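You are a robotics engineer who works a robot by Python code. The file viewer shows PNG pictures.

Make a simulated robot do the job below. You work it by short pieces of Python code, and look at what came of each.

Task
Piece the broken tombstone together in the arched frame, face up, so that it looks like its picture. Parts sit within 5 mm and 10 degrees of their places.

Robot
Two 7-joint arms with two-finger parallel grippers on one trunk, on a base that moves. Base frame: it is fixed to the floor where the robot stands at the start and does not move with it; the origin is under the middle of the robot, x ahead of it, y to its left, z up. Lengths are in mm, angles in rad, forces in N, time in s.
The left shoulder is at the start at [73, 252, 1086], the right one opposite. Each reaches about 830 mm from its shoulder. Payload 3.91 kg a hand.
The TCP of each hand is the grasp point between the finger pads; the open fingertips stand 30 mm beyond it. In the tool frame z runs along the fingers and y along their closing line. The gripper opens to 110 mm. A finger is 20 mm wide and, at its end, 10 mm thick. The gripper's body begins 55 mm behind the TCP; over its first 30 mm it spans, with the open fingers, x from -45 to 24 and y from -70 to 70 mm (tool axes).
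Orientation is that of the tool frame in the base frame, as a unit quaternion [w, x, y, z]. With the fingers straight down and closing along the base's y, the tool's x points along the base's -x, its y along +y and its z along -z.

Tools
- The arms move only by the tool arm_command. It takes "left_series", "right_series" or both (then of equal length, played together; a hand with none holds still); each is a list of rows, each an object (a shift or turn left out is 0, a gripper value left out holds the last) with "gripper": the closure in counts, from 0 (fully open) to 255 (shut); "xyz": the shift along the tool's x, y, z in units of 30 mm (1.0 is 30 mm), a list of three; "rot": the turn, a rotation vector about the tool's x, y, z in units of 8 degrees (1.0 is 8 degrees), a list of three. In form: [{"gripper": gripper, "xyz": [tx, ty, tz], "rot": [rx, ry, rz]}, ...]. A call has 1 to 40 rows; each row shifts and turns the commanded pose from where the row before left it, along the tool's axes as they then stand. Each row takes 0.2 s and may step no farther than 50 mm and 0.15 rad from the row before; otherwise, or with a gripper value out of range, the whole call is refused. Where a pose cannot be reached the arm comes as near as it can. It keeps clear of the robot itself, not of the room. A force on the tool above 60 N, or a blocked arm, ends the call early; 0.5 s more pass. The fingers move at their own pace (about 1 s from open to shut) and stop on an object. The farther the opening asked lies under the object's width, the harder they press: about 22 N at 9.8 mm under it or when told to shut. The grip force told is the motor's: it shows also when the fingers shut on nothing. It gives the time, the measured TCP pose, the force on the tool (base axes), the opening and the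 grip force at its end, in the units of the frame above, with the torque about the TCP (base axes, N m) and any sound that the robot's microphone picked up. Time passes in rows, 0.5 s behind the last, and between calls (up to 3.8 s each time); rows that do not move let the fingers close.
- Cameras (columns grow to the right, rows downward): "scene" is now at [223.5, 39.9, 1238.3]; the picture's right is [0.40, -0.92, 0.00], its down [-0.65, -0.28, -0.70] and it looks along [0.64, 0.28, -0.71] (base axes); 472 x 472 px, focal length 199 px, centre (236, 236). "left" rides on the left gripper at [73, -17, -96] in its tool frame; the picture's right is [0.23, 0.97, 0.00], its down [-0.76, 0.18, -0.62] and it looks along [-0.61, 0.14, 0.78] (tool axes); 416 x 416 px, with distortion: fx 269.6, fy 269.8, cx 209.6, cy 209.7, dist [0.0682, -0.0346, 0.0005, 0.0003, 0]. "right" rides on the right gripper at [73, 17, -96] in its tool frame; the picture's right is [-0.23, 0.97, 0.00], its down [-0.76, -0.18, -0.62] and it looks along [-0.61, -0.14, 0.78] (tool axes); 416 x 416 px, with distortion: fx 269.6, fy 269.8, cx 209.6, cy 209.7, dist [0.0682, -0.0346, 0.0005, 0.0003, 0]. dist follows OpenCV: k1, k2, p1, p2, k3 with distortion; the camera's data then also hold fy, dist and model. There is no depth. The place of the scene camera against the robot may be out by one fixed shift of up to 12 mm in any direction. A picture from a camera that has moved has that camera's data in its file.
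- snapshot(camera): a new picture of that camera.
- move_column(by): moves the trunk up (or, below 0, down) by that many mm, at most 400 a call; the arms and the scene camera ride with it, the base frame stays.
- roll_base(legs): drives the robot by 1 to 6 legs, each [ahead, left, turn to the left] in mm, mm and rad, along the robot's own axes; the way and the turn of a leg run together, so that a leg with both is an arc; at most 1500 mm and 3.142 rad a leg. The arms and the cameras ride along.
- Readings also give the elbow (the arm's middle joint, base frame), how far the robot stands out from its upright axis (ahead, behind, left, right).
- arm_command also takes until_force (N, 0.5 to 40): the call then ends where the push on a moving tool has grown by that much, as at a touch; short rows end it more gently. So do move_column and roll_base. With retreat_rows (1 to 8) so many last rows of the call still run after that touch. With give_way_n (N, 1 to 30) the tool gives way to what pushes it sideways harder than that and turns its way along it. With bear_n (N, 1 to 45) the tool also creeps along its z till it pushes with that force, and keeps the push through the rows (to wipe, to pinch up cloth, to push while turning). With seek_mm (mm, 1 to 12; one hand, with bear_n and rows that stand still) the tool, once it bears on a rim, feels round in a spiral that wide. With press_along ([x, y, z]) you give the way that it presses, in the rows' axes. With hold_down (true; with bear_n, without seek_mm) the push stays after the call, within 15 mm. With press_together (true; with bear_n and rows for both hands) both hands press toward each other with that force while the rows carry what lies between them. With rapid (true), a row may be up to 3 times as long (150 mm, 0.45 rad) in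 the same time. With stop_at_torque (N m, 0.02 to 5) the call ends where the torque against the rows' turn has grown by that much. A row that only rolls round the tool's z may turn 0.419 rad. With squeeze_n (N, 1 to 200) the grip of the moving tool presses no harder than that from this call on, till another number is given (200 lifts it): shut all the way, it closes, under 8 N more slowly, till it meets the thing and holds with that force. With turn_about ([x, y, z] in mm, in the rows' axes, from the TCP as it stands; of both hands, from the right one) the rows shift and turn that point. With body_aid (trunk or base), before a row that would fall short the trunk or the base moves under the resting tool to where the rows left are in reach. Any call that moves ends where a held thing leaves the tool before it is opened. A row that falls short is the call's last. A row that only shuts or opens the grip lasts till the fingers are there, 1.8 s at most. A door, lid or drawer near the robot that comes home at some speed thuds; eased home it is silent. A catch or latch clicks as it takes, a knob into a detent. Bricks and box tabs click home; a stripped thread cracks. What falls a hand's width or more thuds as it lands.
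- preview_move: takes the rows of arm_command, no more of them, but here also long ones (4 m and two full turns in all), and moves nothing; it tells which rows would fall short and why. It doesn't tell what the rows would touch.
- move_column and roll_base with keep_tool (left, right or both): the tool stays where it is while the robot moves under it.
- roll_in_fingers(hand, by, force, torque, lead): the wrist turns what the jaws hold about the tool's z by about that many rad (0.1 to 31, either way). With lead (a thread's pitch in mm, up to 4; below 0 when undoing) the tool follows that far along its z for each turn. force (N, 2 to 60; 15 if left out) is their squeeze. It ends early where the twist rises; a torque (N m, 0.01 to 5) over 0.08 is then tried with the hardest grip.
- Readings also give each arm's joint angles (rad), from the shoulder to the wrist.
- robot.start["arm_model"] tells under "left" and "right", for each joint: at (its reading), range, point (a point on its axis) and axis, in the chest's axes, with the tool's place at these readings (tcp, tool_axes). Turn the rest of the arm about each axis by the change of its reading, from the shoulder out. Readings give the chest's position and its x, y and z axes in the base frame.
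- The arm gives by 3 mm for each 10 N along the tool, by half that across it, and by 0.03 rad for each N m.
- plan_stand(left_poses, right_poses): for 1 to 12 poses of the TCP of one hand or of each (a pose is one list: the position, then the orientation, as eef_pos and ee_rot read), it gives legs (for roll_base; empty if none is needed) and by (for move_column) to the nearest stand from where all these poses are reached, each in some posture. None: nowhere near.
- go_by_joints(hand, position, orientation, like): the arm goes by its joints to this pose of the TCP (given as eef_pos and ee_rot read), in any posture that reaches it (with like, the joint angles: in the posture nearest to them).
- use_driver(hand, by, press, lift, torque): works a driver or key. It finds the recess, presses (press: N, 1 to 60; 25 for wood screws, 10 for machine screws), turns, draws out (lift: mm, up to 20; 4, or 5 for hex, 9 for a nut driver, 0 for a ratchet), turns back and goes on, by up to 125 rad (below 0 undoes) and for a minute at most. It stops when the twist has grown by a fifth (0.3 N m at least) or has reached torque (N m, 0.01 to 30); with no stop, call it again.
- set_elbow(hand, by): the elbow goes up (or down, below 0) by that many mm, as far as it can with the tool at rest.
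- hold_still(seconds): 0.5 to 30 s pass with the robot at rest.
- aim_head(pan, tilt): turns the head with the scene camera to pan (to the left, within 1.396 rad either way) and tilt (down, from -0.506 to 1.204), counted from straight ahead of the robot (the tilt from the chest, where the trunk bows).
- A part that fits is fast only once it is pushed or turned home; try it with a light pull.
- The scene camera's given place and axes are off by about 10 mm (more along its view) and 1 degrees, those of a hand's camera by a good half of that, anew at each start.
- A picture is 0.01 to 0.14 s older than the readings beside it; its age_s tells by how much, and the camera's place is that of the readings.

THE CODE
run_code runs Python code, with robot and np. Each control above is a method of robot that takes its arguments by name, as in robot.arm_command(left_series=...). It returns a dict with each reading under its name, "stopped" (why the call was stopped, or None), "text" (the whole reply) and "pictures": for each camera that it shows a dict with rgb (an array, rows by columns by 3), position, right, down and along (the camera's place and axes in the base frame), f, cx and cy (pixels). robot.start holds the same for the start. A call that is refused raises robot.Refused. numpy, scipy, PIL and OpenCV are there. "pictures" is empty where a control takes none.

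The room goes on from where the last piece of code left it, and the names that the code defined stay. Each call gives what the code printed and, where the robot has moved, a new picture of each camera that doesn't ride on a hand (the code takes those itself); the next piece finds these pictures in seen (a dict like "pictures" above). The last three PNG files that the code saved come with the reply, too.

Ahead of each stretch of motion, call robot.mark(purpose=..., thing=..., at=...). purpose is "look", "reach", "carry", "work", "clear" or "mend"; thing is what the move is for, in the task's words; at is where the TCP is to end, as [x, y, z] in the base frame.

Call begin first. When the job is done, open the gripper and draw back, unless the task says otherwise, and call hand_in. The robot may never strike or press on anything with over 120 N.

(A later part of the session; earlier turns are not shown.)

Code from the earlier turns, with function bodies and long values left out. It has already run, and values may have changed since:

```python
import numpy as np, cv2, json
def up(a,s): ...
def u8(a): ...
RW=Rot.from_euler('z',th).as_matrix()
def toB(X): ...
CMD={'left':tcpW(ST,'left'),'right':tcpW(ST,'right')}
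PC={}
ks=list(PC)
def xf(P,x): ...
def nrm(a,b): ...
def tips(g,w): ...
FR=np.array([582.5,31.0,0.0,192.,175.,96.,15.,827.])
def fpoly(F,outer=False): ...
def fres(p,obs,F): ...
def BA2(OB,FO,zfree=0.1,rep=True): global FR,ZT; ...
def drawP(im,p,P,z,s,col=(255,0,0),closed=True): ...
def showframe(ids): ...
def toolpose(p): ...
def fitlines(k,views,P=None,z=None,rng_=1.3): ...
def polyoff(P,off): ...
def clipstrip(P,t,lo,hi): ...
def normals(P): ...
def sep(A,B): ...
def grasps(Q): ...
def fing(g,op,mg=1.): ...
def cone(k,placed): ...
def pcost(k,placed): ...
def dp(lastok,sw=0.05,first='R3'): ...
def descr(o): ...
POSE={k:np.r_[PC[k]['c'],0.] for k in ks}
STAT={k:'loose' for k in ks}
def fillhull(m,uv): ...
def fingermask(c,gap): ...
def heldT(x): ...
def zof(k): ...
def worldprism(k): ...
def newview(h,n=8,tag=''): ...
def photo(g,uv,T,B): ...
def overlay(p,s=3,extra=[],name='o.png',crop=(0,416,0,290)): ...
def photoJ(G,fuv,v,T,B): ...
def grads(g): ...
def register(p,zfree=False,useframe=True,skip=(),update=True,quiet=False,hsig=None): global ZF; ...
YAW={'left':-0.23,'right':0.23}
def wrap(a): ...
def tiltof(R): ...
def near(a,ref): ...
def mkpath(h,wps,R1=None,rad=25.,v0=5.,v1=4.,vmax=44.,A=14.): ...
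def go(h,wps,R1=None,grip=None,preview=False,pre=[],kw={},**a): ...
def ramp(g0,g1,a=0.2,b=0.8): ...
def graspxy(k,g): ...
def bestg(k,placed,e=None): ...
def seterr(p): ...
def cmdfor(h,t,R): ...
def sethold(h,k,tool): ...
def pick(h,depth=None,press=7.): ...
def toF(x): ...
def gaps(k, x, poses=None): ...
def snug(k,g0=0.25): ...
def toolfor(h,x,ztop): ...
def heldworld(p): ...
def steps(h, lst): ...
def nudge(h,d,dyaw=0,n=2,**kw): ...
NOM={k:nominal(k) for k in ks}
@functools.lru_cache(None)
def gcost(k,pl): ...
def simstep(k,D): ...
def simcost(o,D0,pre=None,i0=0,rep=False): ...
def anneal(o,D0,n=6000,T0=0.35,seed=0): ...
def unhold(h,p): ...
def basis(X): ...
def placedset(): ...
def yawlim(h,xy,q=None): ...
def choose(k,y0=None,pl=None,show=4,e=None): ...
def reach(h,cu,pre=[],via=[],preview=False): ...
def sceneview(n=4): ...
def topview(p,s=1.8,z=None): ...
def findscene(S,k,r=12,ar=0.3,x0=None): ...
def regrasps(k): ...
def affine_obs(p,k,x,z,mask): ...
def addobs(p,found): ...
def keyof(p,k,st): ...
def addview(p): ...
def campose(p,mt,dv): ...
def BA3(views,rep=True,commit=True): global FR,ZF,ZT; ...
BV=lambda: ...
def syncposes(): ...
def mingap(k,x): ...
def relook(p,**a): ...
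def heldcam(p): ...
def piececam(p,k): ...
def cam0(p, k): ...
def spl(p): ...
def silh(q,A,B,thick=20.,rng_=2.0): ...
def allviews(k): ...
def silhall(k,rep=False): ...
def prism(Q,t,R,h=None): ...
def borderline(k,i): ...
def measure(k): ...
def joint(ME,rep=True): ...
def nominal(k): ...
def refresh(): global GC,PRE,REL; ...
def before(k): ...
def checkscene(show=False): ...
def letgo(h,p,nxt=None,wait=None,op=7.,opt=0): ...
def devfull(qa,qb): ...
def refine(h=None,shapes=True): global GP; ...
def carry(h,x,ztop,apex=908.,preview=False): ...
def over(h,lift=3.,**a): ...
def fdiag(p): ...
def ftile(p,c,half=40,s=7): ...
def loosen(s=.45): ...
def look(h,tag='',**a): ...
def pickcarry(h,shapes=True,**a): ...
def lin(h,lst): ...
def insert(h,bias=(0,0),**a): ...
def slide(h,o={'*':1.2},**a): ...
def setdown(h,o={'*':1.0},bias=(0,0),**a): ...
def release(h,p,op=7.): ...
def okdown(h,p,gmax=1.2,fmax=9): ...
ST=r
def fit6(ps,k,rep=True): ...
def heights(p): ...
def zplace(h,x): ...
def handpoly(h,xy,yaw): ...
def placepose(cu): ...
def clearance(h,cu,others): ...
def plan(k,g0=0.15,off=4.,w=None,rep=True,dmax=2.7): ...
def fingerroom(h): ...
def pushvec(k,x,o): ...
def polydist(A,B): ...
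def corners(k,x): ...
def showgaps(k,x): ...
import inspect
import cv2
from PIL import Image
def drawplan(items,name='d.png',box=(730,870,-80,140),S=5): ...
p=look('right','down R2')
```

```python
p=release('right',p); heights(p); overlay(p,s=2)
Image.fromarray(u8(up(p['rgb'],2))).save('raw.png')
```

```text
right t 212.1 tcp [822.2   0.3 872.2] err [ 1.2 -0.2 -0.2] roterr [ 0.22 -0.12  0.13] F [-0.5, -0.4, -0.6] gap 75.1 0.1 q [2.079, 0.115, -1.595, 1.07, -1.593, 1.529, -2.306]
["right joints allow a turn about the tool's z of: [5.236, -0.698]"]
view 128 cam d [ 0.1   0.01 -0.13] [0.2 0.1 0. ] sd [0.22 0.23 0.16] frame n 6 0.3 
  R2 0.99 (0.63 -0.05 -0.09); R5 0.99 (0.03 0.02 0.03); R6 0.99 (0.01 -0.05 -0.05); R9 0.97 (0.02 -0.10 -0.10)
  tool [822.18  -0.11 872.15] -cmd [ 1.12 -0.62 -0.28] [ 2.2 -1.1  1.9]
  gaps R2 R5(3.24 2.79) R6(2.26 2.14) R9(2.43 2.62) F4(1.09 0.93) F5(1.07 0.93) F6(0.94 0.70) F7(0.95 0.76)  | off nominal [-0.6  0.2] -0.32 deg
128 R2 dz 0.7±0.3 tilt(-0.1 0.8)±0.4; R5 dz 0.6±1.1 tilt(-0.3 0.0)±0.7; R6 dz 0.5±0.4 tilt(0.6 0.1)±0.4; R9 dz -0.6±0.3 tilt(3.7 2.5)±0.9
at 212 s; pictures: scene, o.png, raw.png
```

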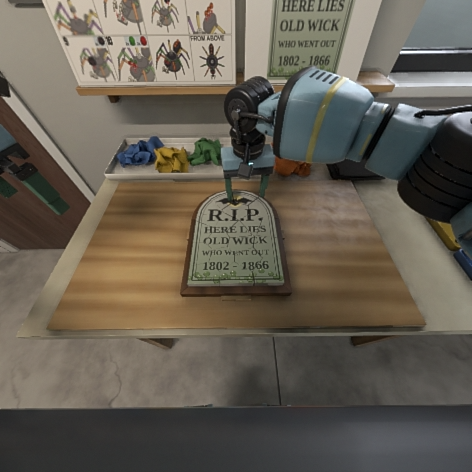

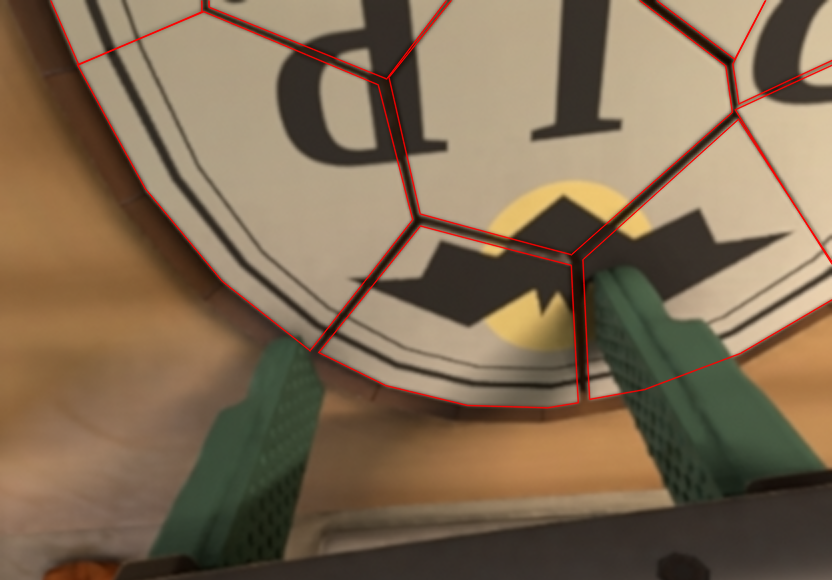

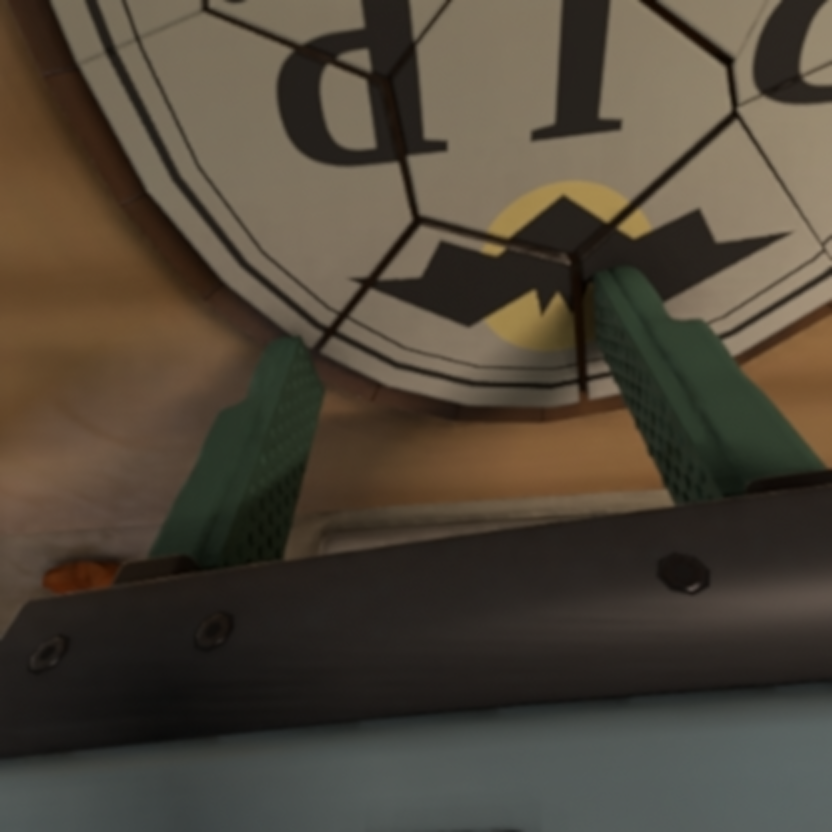

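```python
print(np.degrees(yawlim('right',np.array([600,-170.]))),np.degrees(YAW['right']))
def toolR(y): 
    R0=np.array([[-1,0,0],[0,1,0],[0,0,-1.]]); c,s=np.cos(y),np.sin(y); return np.array([[c,-s,0],[s,c,0],[0,0,1]])@R0
O=fpoly(FR); O3=np.c_[O,np.full(len(O),840.6)]
for P,y in [((620,-200,1000),15),((560,-160,1020),20),((540,-150,1020),25),((560,-130,1020),20),((520,-170,1040),25)]:
    R=toolR(np.radians(y)); C=np.array(P)+R@np.array([73,17,-96]); M=R@np.array([[-.23,.97,0],[-.76,-.18,-.62],[-.61,-.14,.78]]).T
    X=(O3-C)@M; uv=X[:,:2]/X[:,2:]*269.6+209.6; print(P,y,np.round(uv.min(0)),np.round(uv.max(0)))
```

```text
[-264.29072131   62.29522191] 6.43663606438879
(620, -200, 1000) 15 [311.  56.] [592. 268.]
(560, -160, 1020) 20 [256. 125.] [464. 287.]
(540, -150, 1020) 25 [233. 148.] [427. 297.]
(560, -130, 1020) 20 [237. 122.] [439. 285.]
(520, -170, 1040) 25 [241. 158.] [420. 295.]
at 212 s; pictures: none, as the robot has not moved
```

```python
for P,y in [((600,-170,1000),42),((580,-170,1000),40),((580,-190,1000),45),((560,-170,1000),35),((570,-180,1020),38)]:
    R=toolR(np.radians(y)); C=np.array(P)+R@np.array([73,17,-96]); M=R@np.array([[-.23,.97,0],[-.76,-.18,-.62],[-.61,-.14,.78]]).T
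    X=(O3-C)@M; uv=X[:,:2]/X[:,2:]*269.6+209.6; print(P,y,np.round(C),np.round(uv.min(0)),np.round(uv.max(0)))
p0=CMD['right'][0]
wps=[[*p0[:2],930,YAW['right']],[575,-175,1010,np.radians(38)]]
r=go('right',wps,grip=ramp(ST['right_finger_gap'],110,.3,.8),rad=[(35,70)],preview=True); print(r)
```

```text
(600, -170, 1000) 42 [ 534. -206. 1096.] [213. 134.] [431. 303.]
(580, -170, 1000) 40 [ 513. -204. 1096.] [212. 148.] [424. 307.]
(580, -190, 1000) 45 [ 516. -230. 1096.] [209. 164.] [415. 313.]
(560, -170, 1000) 35 [ 490. -198. 1096.] [221. 157.] [428. 310.]
(570, -180, 1020) 38 [ 502. -212. 1116.] [221. 148.] [420. 300.]
every row is in reach
at 212 s; pictures: scene
```

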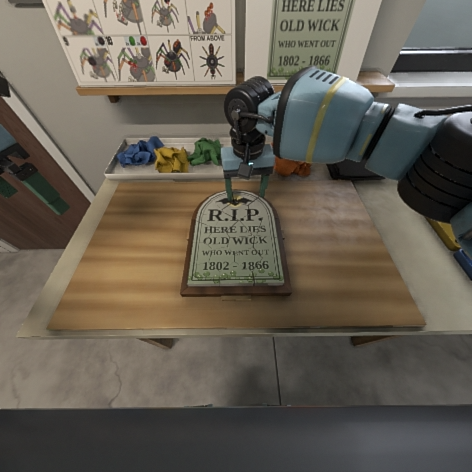

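```python
P=[640,-160,1050]; y=np.radians(45)
R=toolR(y); C=np.array(P)+R@np.array([73,17,-96]); X=(O3-C)@(R@np.array([[-.23,.97,0],[-.76,-.18,-.62],[-.61,-.14,.78]]).T); uv=X[:,:2]/X[:,2:]*269.6+209.6; print(np.round(uv.min(0)),np.round(uv.max(0)))
wps=[[*p0[:2],935,YAW['right']],[*P,y]]
r=go('right',wps,grip=ramp(ST['right_finger_gap'],110,.3,.8),rad=[(35,70)],preview=True); print(r)
assert 'every row is in reach' in str(r)
robot.mark(purpose="clear",thing="the finished tombstone",at=toB(P))
r=go('right',wps,grip=ramp(ST['right_finger_gap'],110,.3,.8),rad=[(35,70)])
q=newview('right',tag='final')
Image.fromarray(u8(up(q['rgb'],2))).save('raw.png')
```

```text
[213.  84.] [421. 266.]
every row is in reach
right t 214.6 tcp [ 640.3 -161.9 1049.6] err [ 0.3 -1.9 -0.4] roterr [ 0.22  0.06 -0.07] F [-0.1, 0.3, -0.8] gap 109.6 0.1 q [2.344, 0.782, -1.354, 2.011, -1.246, 1.833, -2.639]
["right joints allow a turn about the tool's z of: [5.76, -0.349]"]
at 215 s; pictures: scene, raw.png
```

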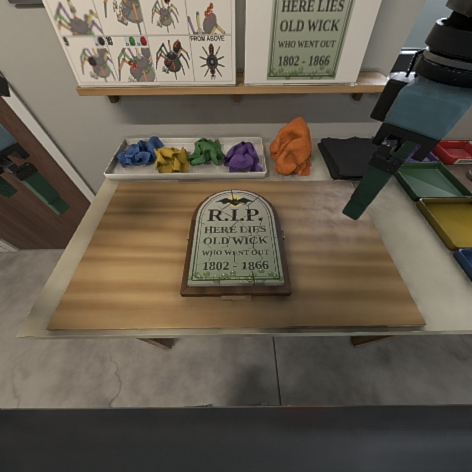

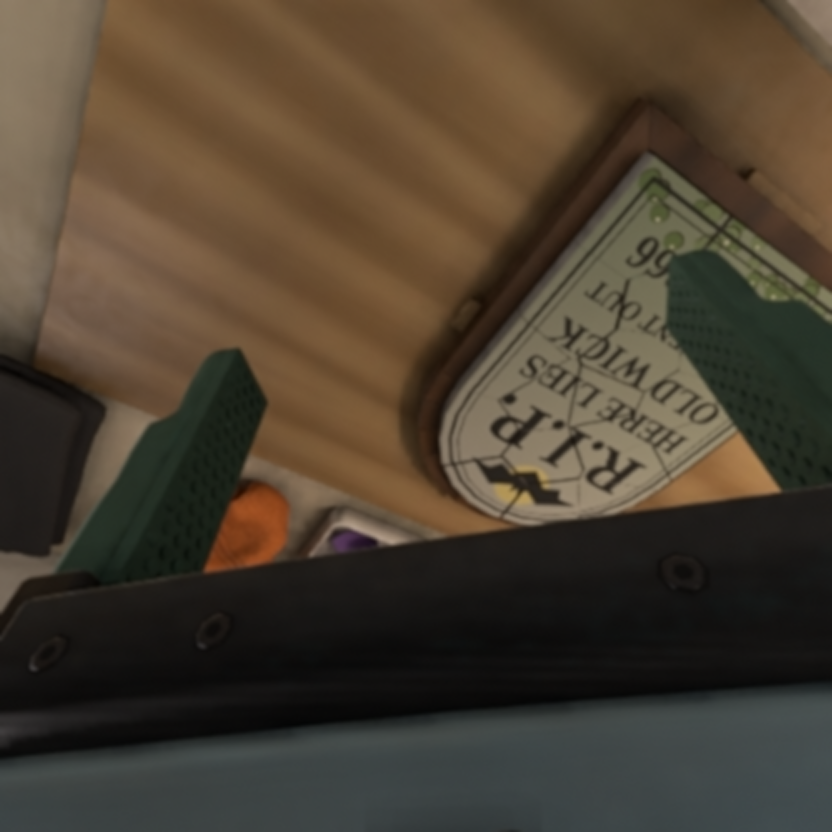

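```python
for k in ks:
    d=(POSE[k]-NOM[k]); Qa,Qb=xf(PC[k]['Q'],POSE[k]),xf(PC[k]['Q'],NOM[k])
    print(k,STAT[k],'centre %.1f mm'%np.linalg.norm(Qa.mean(0)-Qb.mean(0)),'worst corner %.1f'%np.linalg.norm(Qa-Qb,axis=1).max(),'%.1f deg'%np.degrees(wrap(d[2])))
def snap(c,n=8):
    A=[robot.snapshot(camera=c)['pictures'][c]['rgb'].astype(np.float32) for _ in range(n)]; return np.mean(A,0)
S=snap('scene'); 
a=cv2.resize(S[180:310,170:302],None,fx=7,fy=7,interpolation=cv2.INTER_CUBIC); b=cv2.resize(S[0:100,240:372],None,fx=7,fy=7,interpolation=cv2.INTER_CUBIC)
im=np.zeros((910,1848,3),np.uint8); im[:,:924]=np.clip(a*1.25,0,255); im[:700,924:]=np.clip(b*1.25,0,255); Image.fromarray(im).save('a.png')
g=register(q,update=False); heights(g); overlay(g,s=2)
L=snap('left'); Image.fromarray(np.clip(cv2.resize(L,None,fx=2,fy=2,interpolation=cv2.INTER_CUBIC),0,255).astype(np.uint8)).save('raw.png')
print(ST['left_finger_gap'],ST['right_finger_gap'])
```

```text
L1 placed centre 1.6 mm worst corner 1.7 -0.3 deg
L2 placed centre 2.9 mm worst corner 3.0 -0.3 deg
L3 placed centre 1.6 mm worst corner 2.0 0.7 deg
L4 placed centre 1.0 mm worst corner 1.3 0.4 deg
L5 placed centre 0.9 mm worst corner 0.9 0.0 deg
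L6 placed centre 2.6 mm worst corner 2.8 -0.5 deg
L7 placed centre 2.2 mm worst corner 2.2 -0.0 deg
L8 placed centre 1.7 mm worst corner 1.7 -0.0 deg
L9 placed centre 1.9 mm worst corner 2.2 0.6 deg
L10 placed centre 1.0 mm worst corner 1.1 0.2 deg
R1 placed centre 2.6 mm worst corner 2.8 0.4 deg
R2 placed centre 0.6 mm worst corner 0.9 -0.3 deg
R3 placed centre 1.5 mm worst corner 1.6 0.0 deg
R4 placed centre 1.9 mm worst corner 2.2 -0.3 deg
R5 placed centre 2.6 mm worst corner 2.7 0.3 deg
R6 placed centre 1.7 mm worst corner 1.8 -0.1 deg
R7 placed centre 1.5 mm worst corner 1.7 0.4 deg
R8 placed centre 2.0 mm worst corner 2.3 -0.7 deg
R9 placed centre 2.3 mm worst corner 2.8 -0.9 deg
R10 placed centre 1.9 mm worst corner 2.2 -0.6 deg
view 129 cam d [ 0.47  0.1  -0.9 ] [0.8 1.5 0.4] sd [0.37 0.34 0.48] frame n 8 0.7 
  L1 0.87 (-0.06 -0.05 0.02); L4 0.92 (0.15 0.36 -0.37); L5 0.88 (0.01 -0.07 -0.00); L8 0.87 (0.21 -0.15 0.06); L9 0.94 (-0.07 -0.09 0.02); L10 0.86 (0.08 -0.07 -0.10); R7 0.89 (0.02 0.26 -0.03); R8 0.93 (-0.01 -0.02 0.08)
  tool [ 640.88 -161.53 1050.48] -cmd [ 0.88 -1.53  0.48] [ 6.5 -0.7 -1.6]
129 L1 dz -0.8±2.9 tilt(0.2 -1.2)±2.0; L4 dz 0.1±1.5 tilt(0.3 0.4)±0.9; L5 dz -0.2±2.6 tilt(0.2 -0.2)±1.4; L8 dz -0.5±3.3 tilt(-0.6 -0.5)±2.4; L9 dz 0.7±3.3 tilt(-0.1 0.4)±4.2; L10 dz 1.5±3.1 tilt(-0.9 -0.6)±2.5; R7 dz -0.4±2.7 tilt(0.0 0.5)±1.0; R8 dz -0.3±2.9 tilt(0.6 -0.6)±1.7
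110.0 109.6
at 215 s; pictures: a.png, o.png, raw.png
```

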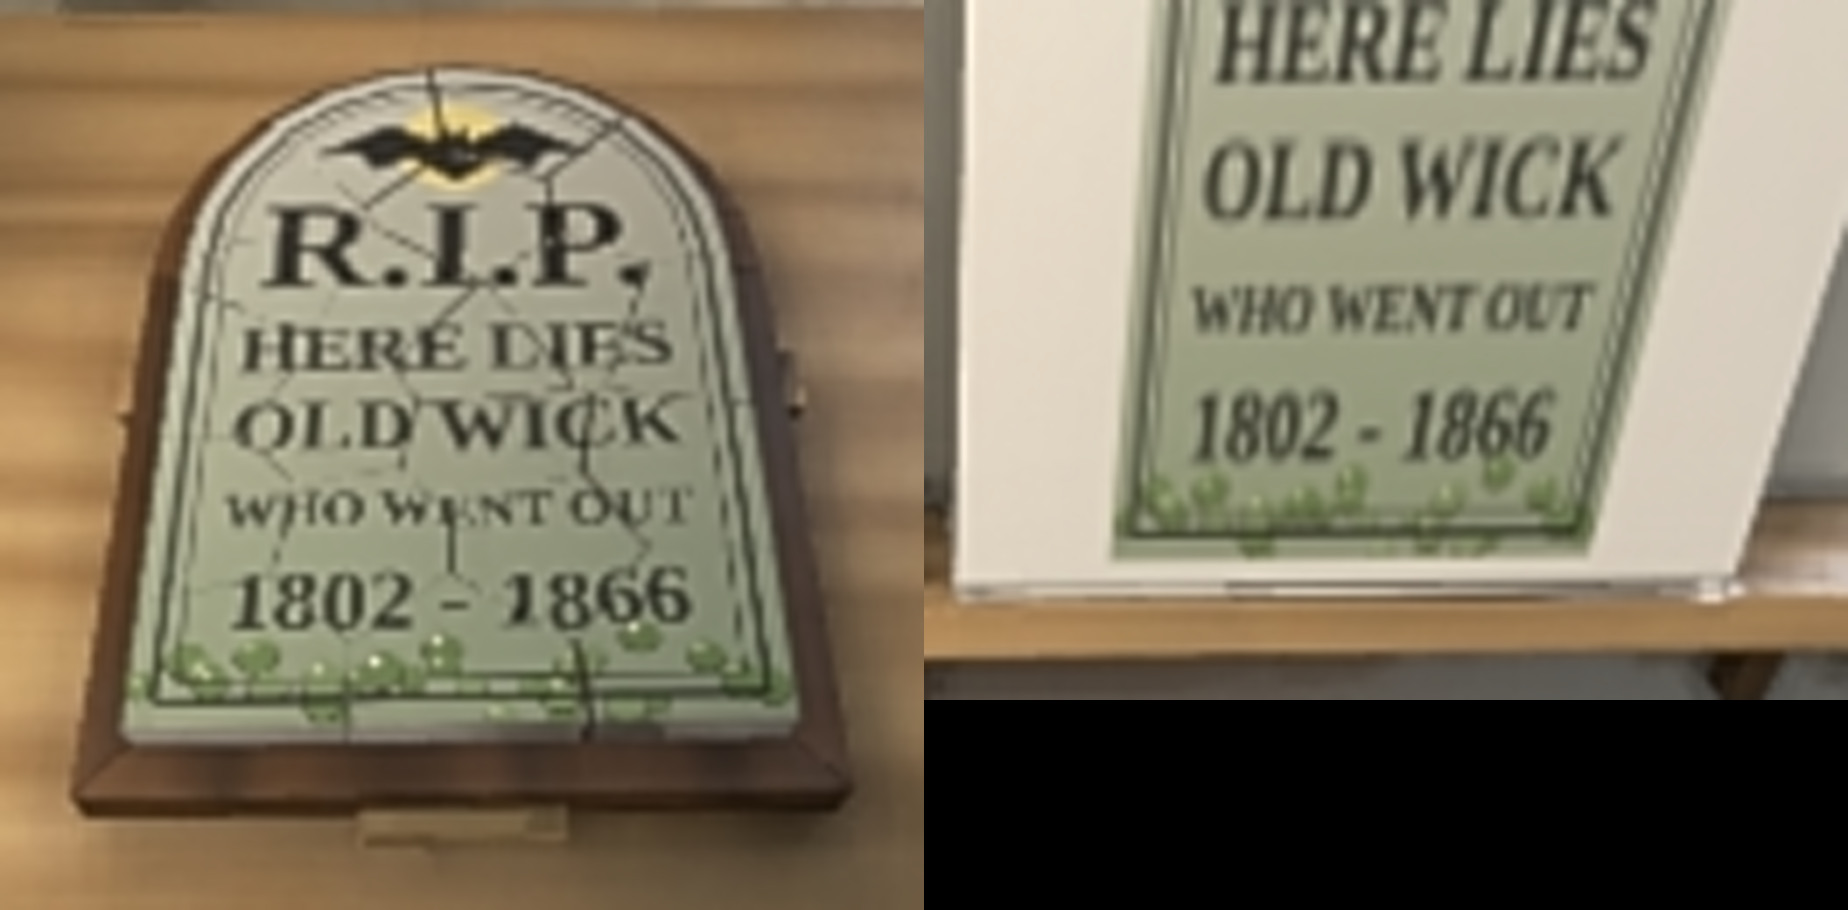

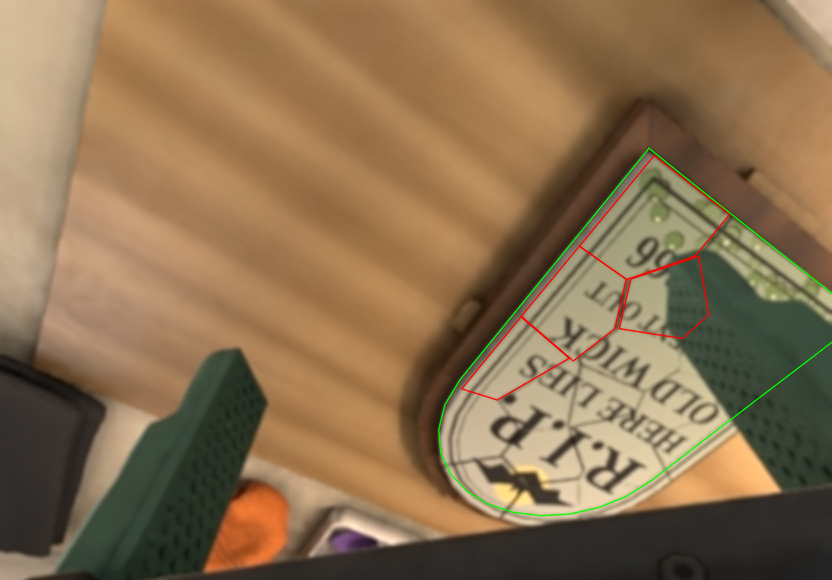

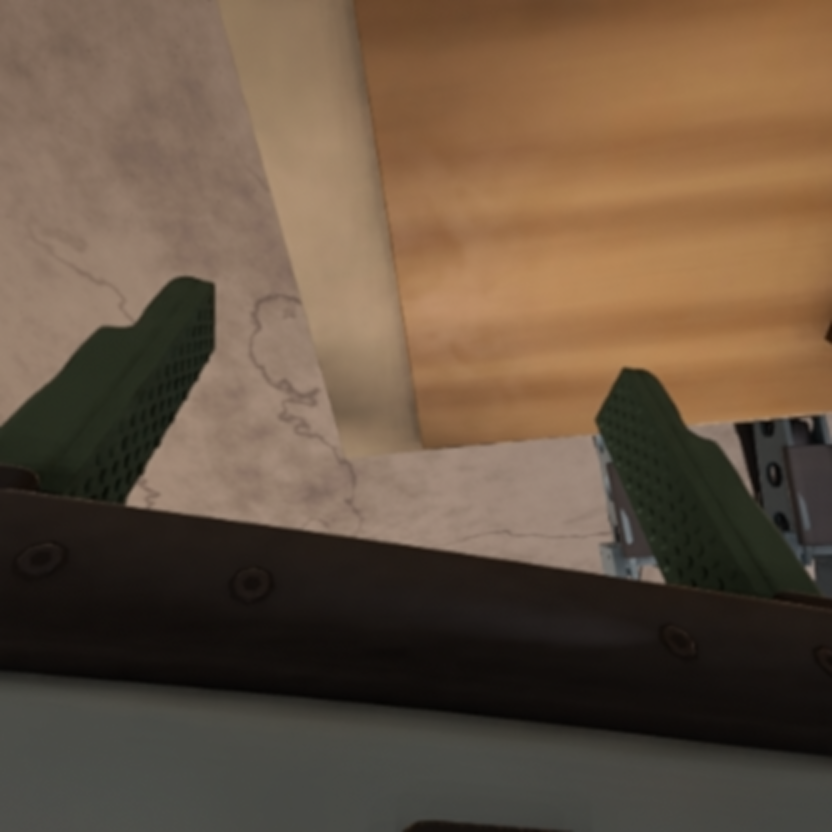

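```python
c=[]
for n,v in list(globals().items()):
    vs=v if isinstance(v,list) else [v]
    for i,w in enumerate(vs[:400]):
        if isinstance(w,dict) and 'rgb' in w and getattr(w['rgb'],'shape',(0,))[0]==472: c.append((n,i,w))
print([(n,i,w.get('id'),w.get('tag'),np.round(w['along'],2).tolist()) for n,i,w in c][:30])
cur=robot.snapshot(camera='scene')['pictures']['scene']; print(np.round(RW.T@np.array(cur['along']),2))
al=RW.T@np.array(cur['along']); same=[w for n,i,w in c if min(np.linalg.norm(np.array(w['along'])-al),np.linalg.norm(np.array(w['along'])-np.array(cur['along'])))<.05 and 'id' in w]
if same:
    w=min(same,key=lambda w:w['id']); print(w['id'])
    A=np.clip(np.asarray(w['rgb'],np.float32),0,255).astype(np.uint8); B=np.clip(S,0,255).astype(np.uint8)
    Image.fromarray(cv2.resize(np.hstack([A,B]),None,fx=2,fy=2,interpolation=cv2.INTER_CUBIC)).save('a.png')
```

```text
[('S0', 0, None, None, [0.64, 0.28, -0.71]), ('V', 0, 0, 'start', [0.67, 0.08, -0.74]), ('V', 3, 3, 'stand', [0.58, -0.0, -0.82])]
[ 0.6 -0.  -0.8]
3
at 215 s; pictures: a.png
```

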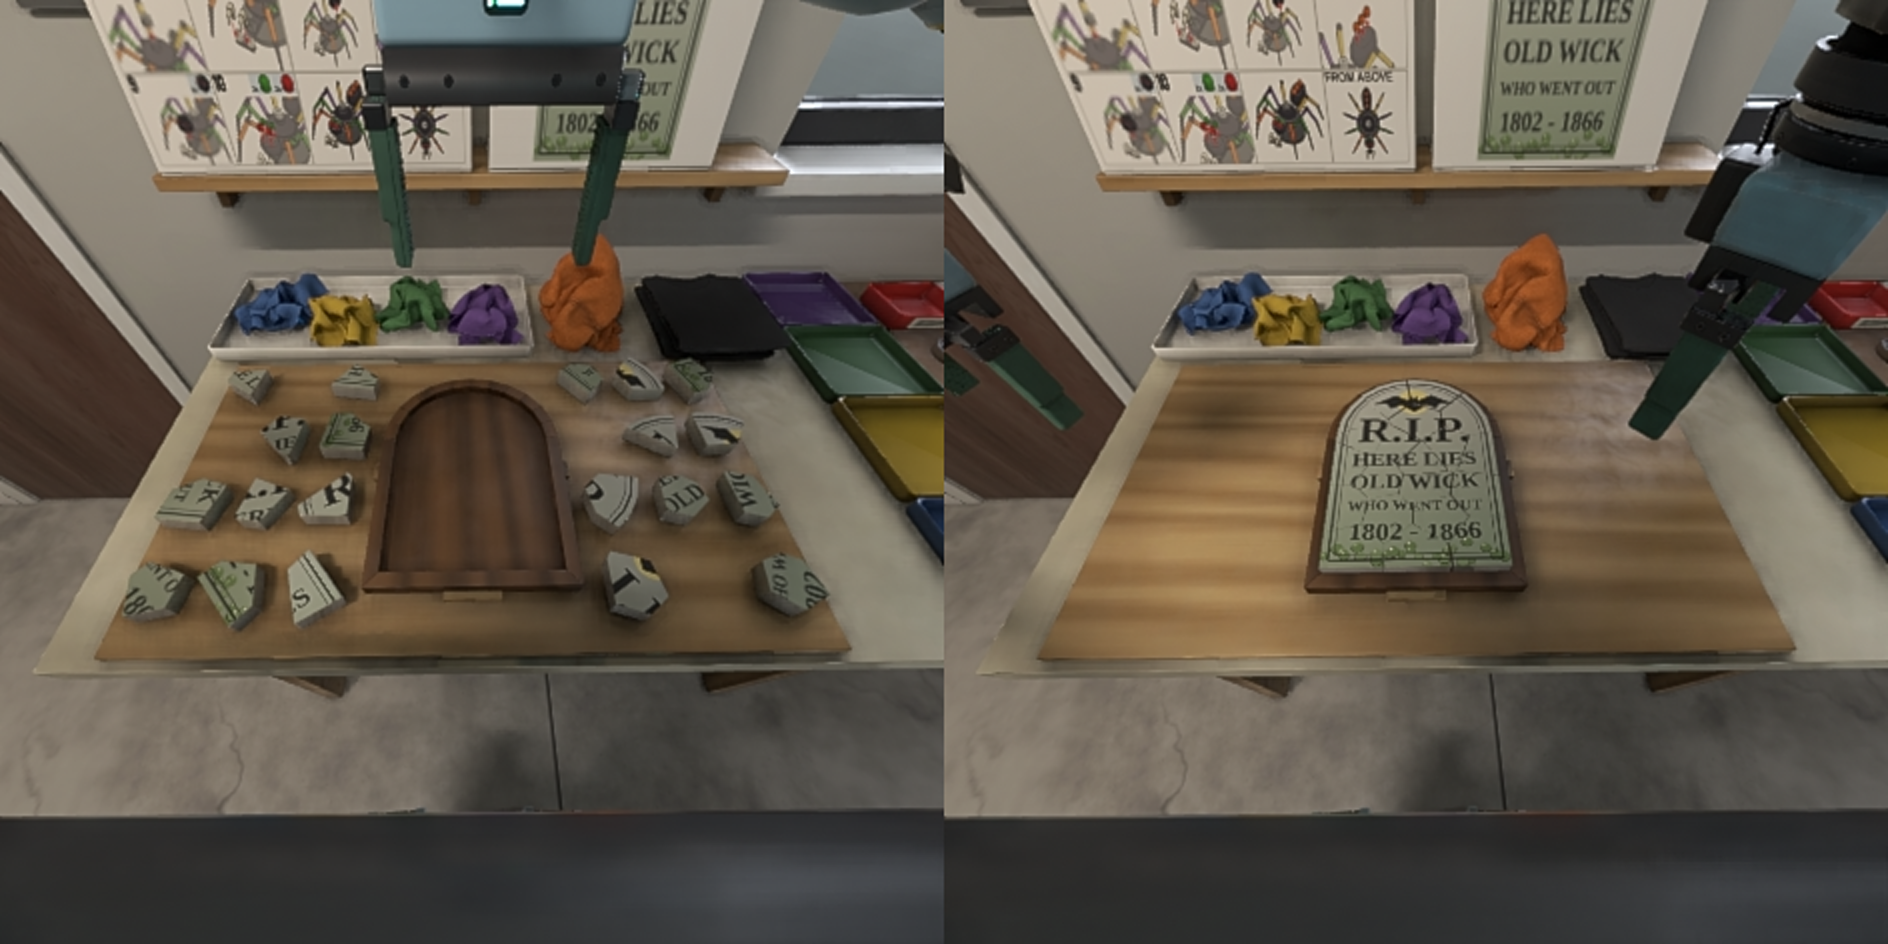

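Request:
hand_in()

```text
Handed in.
```

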